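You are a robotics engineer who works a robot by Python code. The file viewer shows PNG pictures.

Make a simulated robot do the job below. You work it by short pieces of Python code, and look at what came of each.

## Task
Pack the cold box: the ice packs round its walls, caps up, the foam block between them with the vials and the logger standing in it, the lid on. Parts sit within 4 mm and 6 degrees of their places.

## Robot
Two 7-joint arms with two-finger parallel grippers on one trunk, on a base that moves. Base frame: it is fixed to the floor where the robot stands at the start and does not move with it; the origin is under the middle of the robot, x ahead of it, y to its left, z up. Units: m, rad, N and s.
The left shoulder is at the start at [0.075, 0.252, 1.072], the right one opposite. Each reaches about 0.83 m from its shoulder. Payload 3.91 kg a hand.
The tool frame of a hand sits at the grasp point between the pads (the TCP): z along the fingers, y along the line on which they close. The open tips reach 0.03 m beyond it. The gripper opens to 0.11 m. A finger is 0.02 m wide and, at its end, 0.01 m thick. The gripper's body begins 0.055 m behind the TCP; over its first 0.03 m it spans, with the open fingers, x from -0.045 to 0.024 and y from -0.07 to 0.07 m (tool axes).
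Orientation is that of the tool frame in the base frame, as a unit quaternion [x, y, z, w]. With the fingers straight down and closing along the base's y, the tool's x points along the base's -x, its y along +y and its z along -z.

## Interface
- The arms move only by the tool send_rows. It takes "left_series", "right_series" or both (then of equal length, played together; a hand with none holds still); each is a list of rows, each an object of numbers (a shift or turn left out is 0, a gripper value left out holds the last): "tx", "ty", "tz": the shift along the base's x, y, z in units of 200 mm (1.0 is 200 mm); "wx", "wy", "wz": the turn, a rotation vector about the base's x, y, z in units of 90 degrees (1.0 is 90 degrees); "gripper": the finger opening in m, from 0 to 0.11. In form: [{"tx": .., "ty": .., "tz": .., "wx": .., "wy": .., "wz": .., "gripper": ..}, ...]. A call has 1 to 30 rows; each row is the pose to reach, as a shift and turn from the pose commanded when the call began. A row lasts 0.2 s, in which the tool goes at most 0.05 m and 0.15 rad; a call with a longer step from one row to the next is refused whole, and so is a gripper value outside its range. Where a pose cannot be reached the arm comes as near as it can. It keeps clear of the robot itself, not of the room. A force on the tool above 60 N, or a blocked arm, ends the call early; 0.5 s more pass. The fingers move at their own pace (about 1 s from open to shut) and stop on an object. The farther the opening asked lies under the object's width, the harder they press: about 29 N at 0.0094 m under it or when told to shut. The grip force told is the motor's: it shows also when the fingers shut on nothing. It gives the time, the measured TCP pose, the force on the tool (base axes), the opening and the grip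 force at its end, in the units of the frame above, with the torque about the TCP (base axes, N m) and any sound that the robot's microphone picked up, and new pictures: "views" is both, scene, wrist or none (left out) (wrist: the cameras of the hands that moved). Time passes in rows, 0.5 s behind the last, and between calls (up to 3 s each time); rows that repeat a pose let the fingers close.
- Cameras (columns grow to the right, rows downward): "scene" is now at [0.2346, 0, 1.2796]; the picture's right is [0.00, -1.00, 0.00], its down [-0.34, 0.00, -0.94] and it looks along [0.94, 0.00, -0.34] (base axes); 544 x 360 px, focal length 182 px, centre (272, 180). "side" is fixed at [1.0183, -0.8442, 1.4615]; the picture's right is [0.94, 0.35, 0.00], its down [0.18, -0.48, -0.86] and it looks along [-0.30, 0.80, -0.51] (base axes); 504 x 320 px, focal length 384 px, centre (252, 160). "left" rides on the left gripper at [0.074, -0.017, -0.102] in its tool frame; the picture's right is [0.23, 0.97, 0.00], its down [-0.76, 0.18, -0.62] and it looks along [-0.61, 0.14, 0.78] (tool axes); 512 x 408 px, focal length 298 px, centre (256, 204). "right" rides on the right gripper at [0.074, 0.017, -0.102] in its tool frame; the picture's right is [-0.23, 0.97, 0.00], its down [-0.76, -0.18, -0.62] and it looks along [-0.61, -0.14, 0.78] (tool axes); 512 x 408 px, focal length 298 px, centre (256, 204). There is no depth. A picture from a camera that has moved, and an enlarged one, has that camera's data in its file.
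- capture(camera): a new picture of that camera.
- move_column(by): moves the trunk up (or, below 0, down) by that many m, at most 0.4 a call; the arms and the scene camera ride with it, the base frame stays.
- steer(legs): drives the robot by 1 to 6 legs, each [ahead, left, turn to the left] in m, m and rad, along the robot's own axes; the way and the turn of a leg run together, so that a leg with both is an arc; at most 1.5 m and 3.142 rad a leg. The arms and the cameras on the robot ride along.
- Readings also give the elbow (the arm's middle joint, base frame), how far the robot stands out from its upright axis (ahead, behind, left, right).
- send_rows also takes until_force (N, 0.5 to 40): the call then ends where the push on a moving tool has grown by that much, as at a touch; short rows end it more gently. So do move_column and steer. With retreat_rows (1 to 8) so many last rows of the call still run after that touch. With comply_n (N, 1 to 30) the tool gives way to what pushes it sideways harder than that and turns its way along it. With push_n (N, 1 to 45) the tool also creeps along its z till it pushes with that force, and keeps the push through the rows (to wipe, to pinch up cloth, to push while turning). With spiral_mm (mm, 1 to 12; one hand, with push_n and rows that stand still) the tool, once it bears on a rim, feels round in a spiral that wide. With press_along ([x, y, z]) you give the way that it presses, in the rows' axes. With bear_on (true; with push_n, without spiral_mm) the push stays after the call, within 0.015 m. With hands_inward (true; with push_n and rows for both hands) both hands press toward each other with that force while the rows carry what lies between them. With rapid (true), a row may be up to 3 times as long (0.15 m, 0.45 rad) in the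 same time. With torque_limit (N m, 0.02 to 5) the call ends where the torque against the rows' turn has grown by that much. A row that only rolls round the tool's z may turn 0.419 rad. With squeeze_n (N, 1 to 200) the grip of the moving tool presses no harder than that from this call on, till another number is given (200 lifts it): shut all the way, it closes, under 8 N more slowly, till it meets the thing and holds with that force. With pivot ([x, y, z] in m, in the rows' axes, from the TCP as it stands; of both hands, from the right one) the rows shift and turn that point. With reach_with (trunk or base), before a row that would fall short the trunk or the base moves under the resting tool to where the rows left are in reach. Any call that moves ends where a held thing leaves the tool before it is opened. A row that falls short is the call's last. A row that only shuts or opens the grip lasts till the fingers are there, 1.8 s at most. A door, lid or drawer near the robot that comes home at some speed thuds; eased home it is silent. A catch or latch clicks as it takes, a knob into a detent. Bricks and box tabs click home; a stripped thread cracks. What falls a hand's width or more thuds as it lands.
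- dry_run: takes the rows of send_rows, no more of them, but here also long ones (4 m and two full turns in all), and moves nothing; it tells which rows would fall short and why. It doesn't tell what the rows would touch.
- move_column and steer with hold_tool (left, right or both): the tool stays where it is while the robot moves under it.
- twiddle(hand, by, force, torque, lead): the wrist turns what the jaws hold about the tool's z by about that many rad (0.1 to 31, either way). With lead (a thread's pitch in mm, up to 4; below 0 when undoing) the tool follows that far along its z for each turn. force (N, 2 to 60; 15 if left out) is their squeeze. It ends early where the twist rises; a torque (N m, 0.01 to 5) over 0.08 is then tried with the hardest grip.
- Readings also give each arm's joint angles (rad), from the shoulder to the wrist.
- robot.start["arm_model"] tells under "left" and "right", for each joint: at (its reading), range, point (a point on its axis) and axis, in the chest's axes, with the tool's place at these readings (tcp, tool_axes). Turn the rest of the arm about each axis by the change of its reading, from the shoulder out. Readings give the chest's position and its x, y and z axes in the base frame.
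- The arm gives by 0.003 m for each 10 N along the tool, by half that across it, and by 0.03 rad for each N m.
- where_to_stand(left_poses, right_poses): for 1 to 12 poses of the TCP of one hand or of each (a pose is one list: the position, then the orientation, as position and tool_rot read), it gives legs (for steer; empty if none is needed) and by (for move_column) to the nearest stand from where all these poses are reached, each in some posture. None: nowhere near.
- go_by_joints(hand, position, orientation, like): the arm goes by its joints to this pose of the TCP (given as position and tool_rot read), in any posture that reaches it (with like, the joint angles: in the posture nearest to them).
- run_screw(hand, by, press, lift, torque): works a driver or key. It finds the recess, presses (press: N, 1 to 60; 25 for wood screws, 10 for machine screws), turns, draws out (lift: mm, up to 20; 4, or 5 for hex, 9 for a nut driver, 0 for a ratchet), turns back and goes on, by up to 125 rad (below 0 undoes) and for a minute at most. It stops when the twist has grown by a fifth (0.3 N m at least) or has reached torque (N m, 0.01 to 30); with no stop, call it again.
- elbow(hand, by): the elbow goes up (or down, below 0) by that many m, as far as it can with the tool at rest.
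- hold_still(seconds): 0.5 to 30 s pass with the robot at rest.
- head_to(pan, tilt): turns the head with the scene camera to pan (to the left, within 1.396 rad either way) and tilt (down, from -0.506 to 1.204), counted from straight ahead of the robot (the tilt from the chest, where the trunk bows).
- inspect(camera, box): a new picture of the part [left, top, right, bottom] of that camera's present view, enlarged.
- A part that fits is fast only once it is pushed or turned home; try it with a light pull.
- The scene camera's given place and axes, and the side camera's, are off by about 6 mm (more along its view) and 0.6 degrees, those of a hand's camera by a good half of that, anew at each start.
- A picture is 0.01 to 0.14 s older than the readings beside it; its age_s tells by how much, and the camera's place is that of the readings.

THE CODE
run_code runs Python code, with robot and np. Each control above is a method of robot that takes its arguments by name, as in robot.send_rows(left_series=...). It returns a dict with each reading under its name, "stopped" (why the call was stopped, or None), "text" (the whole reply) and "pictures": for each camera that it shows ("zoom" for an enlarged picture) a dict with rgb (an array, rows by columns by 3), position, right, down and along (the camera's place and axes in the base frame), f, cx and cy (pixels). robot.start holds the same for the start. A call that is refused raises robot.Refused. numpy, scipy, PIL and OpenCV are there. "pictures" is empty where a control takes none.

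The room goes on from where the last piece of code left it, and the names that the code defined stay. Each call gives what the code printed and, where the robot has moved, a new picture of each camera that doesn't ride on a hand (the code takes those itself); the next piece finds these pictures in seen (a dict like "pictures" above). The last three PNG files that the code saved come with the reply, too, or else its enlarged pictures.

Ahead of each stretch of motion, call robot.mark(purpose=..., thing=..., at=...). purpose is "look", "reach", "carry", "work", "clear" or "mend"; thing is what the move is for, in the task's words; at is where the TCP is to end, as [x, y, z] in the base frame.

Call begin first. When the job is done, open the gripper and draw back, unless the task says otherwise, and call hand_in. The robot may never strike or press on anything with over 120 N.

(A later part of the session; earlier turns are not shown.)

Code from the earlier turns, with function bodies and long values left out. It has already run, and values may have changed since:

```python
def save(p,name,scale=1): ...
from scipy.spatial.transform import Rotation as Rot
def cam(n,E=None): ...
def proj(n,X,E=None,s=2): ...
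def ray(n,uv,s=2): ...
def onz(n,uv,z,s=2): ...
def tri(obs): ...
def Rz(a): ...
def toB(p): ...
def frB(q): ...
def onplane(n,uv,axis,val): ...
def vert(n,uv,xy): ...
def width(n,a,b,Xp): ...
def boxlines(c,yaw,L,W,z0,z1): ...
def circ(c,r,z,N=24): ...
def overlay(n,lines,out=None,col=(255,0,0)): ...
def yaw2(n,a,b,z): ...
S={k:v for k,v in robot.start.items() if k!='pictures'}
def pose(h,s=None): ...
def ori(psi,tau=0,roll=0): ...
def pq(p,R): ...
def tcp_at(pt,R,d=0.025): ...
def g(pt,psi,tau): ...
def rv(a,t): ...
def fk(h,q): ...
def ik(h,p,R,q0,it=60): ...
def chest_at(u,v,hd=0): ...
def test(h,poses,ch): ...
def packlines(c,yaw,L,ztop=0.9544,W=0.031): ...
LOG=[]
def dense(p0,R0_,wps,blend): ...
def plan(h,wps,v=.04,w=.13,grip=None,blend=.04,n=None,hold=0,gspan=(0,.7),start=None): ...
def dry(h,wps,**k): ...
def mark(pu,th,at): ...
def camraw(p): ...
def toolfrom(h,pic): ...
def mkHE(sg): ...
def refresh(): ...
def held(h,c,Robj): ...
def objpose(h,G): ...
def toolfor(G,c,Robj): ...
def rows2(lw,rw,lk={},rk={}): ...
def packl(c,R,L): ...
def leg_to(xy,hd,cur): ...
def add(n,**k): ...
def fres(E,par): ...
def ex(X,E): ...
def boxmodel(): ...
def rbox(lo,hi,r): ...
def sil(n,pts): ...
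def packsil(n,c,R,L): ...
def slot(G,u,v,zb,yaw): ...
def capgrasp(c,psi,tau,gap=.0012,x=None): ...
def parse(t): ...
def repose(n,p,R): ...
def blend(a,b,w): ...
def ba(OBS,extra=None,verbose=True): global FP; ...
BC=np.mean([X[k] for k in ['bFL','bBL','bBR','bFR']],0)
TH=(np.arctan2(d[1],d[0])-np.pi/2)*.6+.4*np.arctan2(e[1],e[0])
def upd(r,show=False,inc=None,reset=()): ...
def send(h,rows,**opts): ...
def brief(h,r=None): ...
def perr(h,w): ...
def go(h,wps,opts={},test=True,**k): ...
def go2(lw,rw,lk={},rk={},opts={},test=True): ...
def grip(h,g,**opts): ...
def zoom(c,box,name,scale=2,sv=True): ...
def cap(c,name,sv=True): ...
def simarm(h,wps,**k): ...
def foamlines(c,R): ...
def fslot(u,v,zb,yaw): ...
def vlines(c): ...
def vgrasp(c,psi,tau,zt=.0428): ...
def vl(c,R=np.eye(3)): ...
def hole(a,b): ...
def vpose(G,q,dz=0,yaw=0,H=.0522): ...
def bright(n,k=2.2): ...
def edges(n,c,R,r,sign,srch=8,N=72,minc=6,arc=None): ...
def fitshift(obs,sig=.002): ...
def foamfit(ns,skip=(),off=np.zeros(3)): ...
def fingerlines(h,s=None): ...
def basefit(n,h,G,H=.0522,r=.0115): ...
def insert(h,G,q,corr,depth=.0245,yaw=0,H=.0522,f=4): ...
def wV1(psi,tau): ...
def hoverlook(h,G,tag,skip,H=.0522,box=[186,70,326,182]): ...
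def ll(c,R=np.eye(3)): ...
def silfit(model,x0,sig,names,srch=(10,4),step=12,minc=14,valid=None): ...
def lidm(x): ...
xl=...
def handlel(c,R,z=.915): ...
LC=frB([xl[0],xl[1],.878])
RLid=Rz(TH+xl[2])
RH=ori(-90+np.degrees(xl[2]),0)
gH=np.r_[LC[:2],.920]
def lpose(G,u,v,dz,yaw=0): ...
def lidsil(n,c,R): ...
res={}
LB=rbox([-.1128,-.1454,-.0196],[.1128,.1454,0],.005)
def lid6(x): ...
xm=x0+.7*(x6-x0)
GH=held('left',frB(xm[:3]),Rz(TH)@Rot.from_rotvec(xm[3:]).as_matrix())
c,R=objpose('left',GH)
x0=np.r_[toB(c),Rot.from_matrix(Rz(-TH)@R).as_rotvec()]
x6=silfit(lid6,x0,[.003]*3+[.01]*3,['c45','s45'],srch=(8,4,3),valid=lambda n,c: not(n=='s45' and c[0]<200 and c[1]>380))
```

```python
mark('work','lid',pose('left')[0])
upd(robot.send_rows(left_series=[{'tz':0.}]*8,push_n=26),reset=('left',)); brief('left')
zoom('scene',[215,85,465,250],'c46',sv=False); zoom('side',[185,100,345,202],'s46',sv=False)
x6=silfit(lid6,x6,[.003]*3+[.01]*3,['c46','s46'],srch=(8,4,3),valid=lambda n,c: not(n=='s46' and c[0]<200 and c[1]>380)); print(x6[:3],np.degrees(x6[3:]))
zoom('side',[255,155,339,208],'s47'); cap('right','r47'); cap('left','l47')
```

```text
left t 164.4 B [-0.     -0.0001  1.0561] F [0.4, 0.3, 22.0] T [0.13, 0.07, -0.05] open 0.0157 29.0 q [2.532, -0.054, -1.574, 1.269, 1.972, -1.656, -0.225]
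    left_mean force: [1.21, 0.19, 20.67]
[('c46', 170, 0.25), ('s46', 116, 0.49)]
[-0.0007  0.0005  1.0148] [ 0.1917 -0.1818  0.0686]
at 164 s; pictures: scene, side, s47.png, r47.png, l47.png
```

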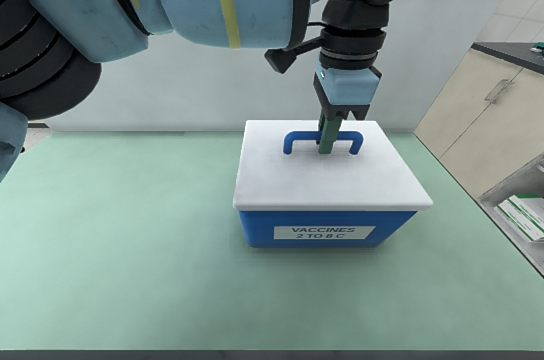

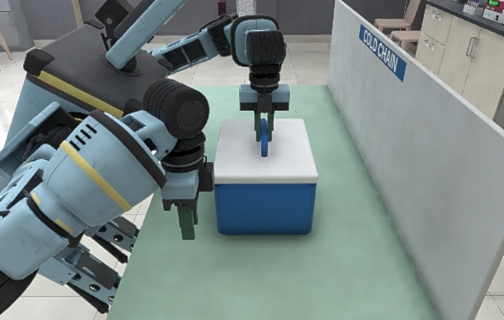

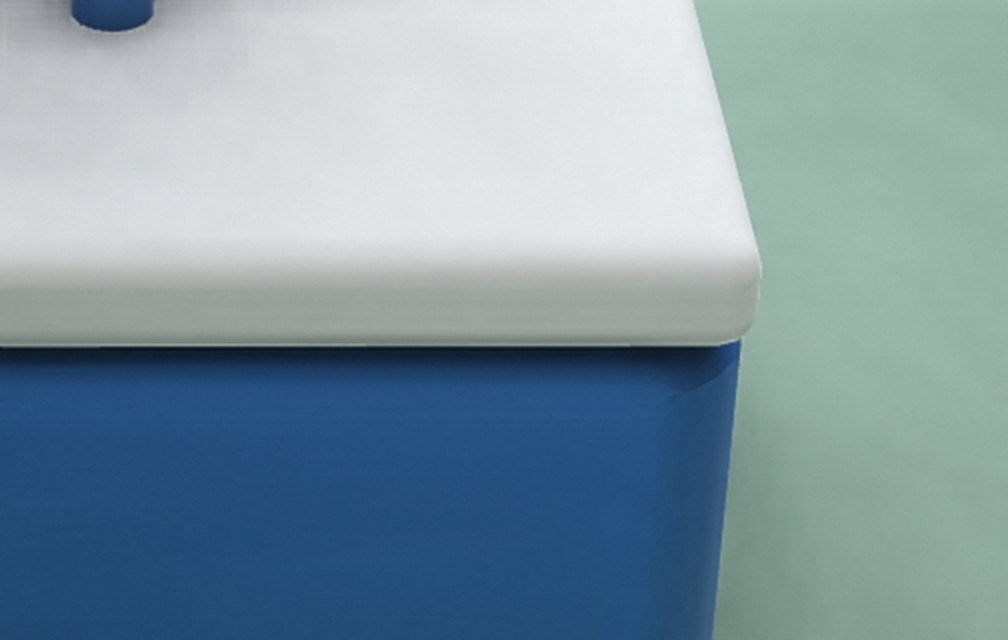

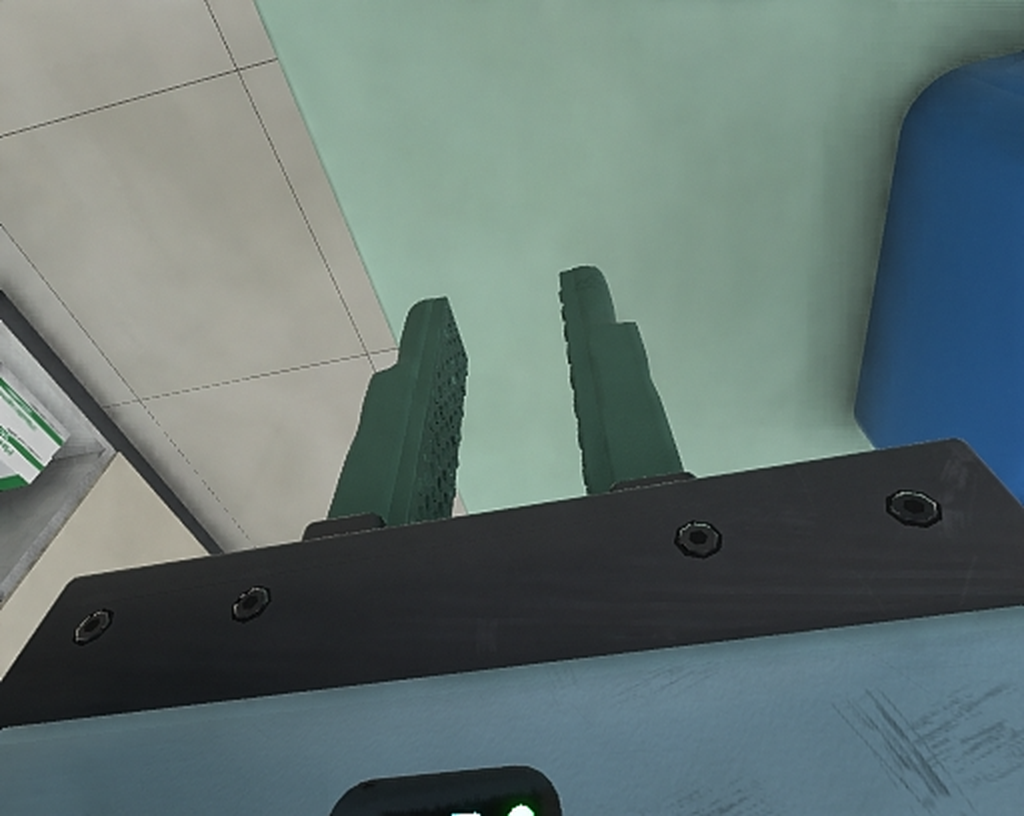

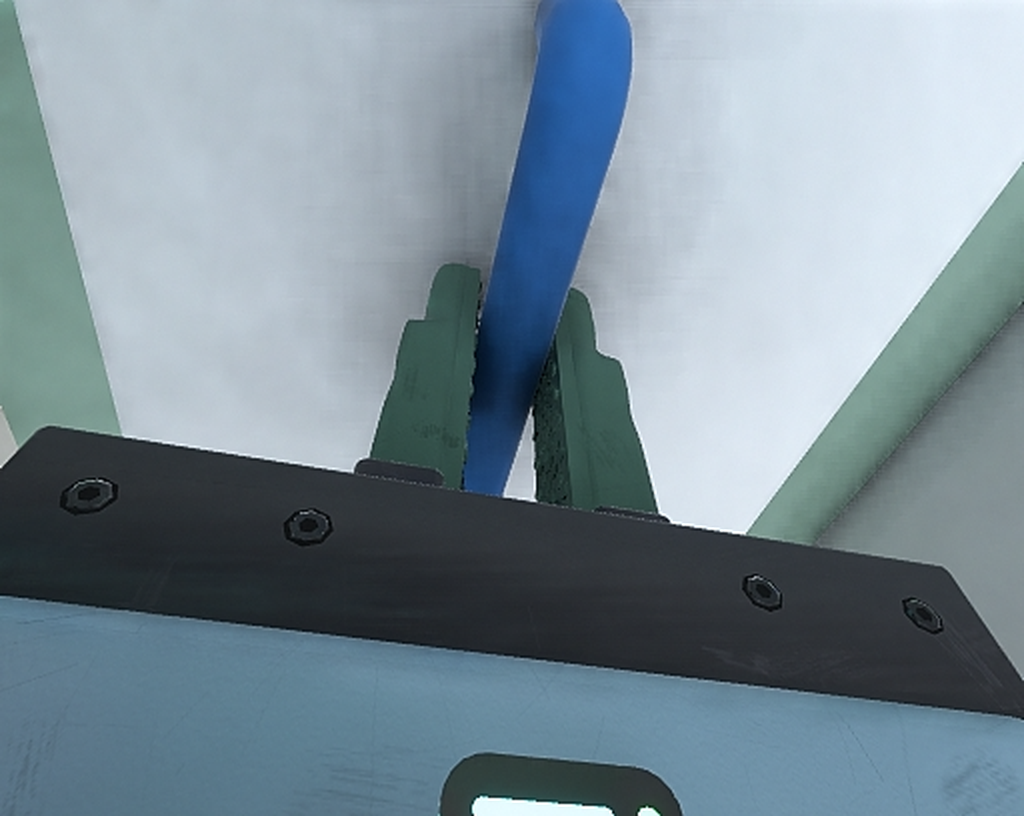

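```python
for rr in (.004,.005,.006,.007):
    def m(x): return np.r_[frB([x[0],x[1],0])[:2],0]+rbox([-x[3]/2,-x[4]/2,x[5]],[x[3]/2,x[4]/2,x[6]],rr)@Rz(TH+x[2]).T
    a=silfit(m,xl,[.01,.01,.05,.01,.01,.004,.004],['c39','sc_lid','sd_left','sd_far','sd_box','sd_lg'],srch=(6,3))
    b=silfit(m,[0,0,0,.2256,.2908,.994,1.0148],[.01,.01,.05,.01,.01,.004,.004],['c46','s46','s47'],srch=(8,4,3),valid=lambda n,c: not(n=='s46' and c[0]<200 and c[1]>380))
    print(rr,a,b)
print(BC)
```

```text
[('c39', 194, 0.27), ('sc_lid', 165, 0.25), ('sd_left', 41, 0.26), ('sd_far', 41, 0.26), ('sd_box', 45, 0.26), ('sd_lg', 53, 0.27)]
[('c46', 173, 0.05), ('s46', 117, 0.26), ('s47', 80, 0.25)]
0.004 [ 0.06    0.3218 -0.0514  0.2252  0.2901  0.8594  0.8785] [-0.0003  0.0012 -0.      0.2248  0.2894  0.9942  1.015 ]
[('c39', 191, 0.27), ('sc_lid', 162, 0.26), ('sd_left', 40, 0.28), ('sd_far', 42, 0.28), ('sd_box', 45, 0.27), ('sd_lg', 53, 0.21)]
[('c46', 173, 0.02), ('s46', 115, 0.27), ('s47', 79, 0.26)]
0.005 [ 0.0601  0.3219 -0.0512  0.2255  0.2905  0.8589  0.8788] [-0.0004  0.0011 -0.0001  0.2252  0.2898  0.9939  1.0154]
[('c39', 190, 0.25), ('sc_lid', 160, 0.29), ('sd_left', 38, 0.24), ('sd_far', 39, 0.24), ('sd_box', 43, 0.27), ('sd_lg', 54, 0.28)]
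[('c46', 168, 0.02), ('s46', 118, 0.27), ('s47', 78, 0.26)]
0.006 [ 0.0601  0.322  -0.0515  0.226   0.2909  0.8585  0.8791] [-0.0004  0.0011  0.      0.2256  0.2901  0.9936  1.0157]
[('c39', 185, 0.25), ('sc_lid', 158, 0.43), ('sd_left', 38, 0.27), ('sd_far', 40, 0.27), ('sd_box', 43, 0.29), ('sd_lg', 52, 0.3)]
[('c46', 167, 0.2), ('s46', 115, 0.47), ('s47', 79, 0.27)]
0.007 [ 0.0601  0.3221 -0.0513  0.2263  0.2913  0.8581  0.8794] [-0.0004  0.001  -0.      0.226   0.2905  0.9932  1.016 ]
[ 0.7586 -0.0654  0.9933]
at 164 s; pictures: none, as the robot has not moved
```

```python
end=frB([-.06,.27,1.14])
mark('clear','lid',end)
upd(robot.send_rows(left_series=[{'gripper':.06}]),reset=('left',)); brief('left')
p,R=pose('left')
go('left',[(np.r_[p[:2],1.135],R,.035),(end,R)])
zoom('scene',[215,85,465,250],'c48'); zoom('side',[185,100,345,202],'s48')
x6=silfit(lid6,x6,[.003]*3+[.01]*3,['c48','s48'],srch=(8,4,3),valid=lambda n,c: not(n=='s48' and c[0]<200 and c[1]>380)); print(x6[:3],np.degrees(x6[3:]))
print(sorted(set(l for t in LOG for l in t.split('\n') if any(w in l.lower() for w in('sound','thud','click','crack','heard')))))
```

```text
left t 165.8 B [ 0.0003 -0.0004  1.0557] F [-0.4, -0.6, -0.2] T [0.0, 0.0, -0.01] open 0.0599 0.0 q [2.531, -0.054, -1.569, 1.269, 1.969, -1.658, -0.223]
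    left_mean force: [-0.12, 0.16, -0.48]
left t 168.3 B [-0.0616  0.2711  1.1285] F [0.3, -0.7, -0.6] T [0.0, -0.01, -0.01] open 0.0599 0.1 q [2.635, 0.728, -1.421, 1.892, 2.121, -1.885, -0.288]
    err mm [ -1.6   1.1 -11.5] deg [ 0.15  0.44 -0.51]
[('c48', 177, 0.25), ('s48', 135, 0.31)]
[0.0004 0.0004 1.0148] [ 0.2254 -0.0934  0.0883]
[]
at 168 s; pictures: scene, side, c48.png, s48.png
```

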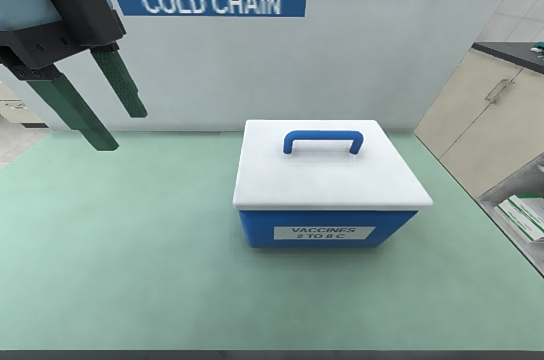

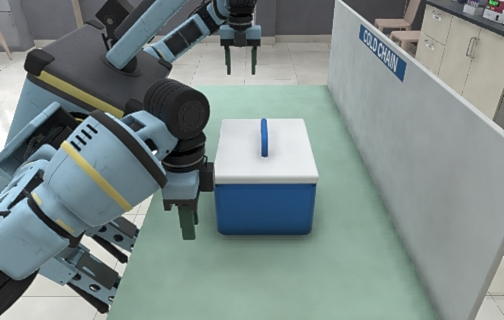

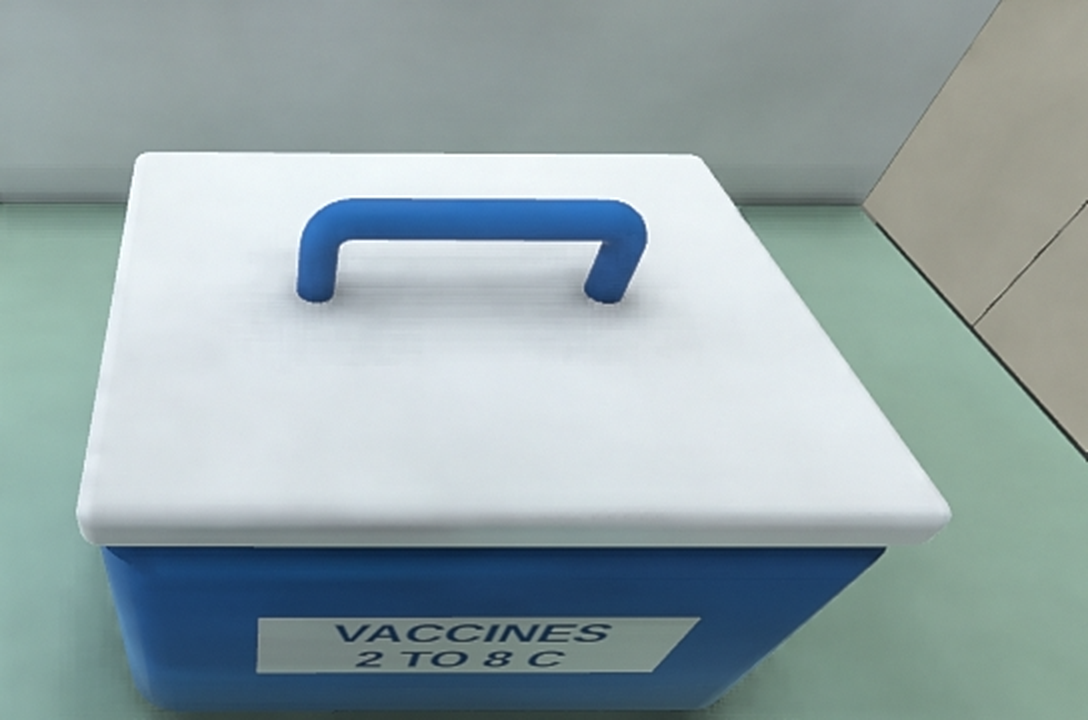

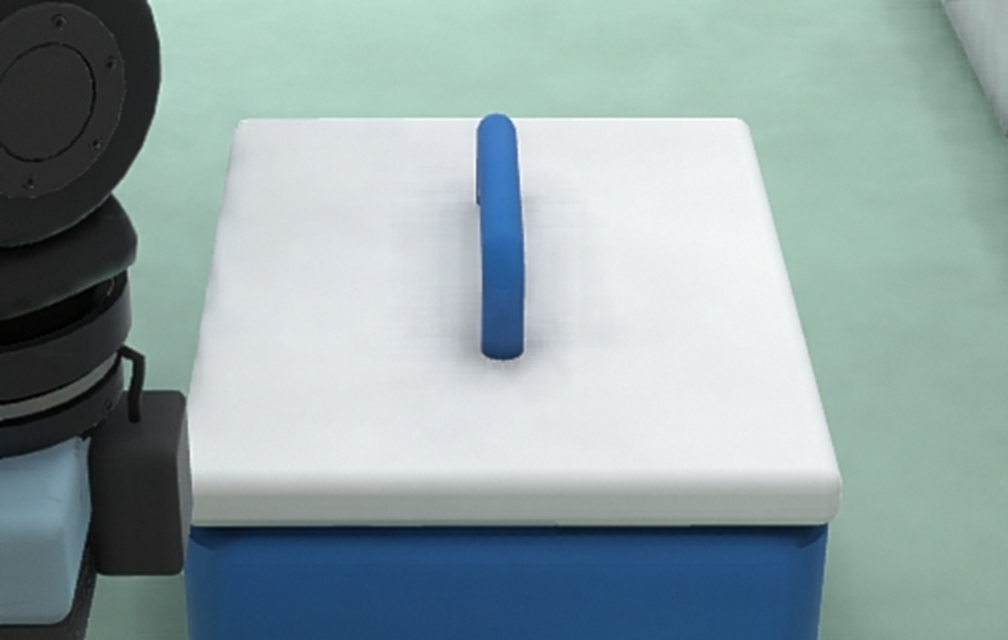

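Request:
hand_in()

```text
Handed in.
```

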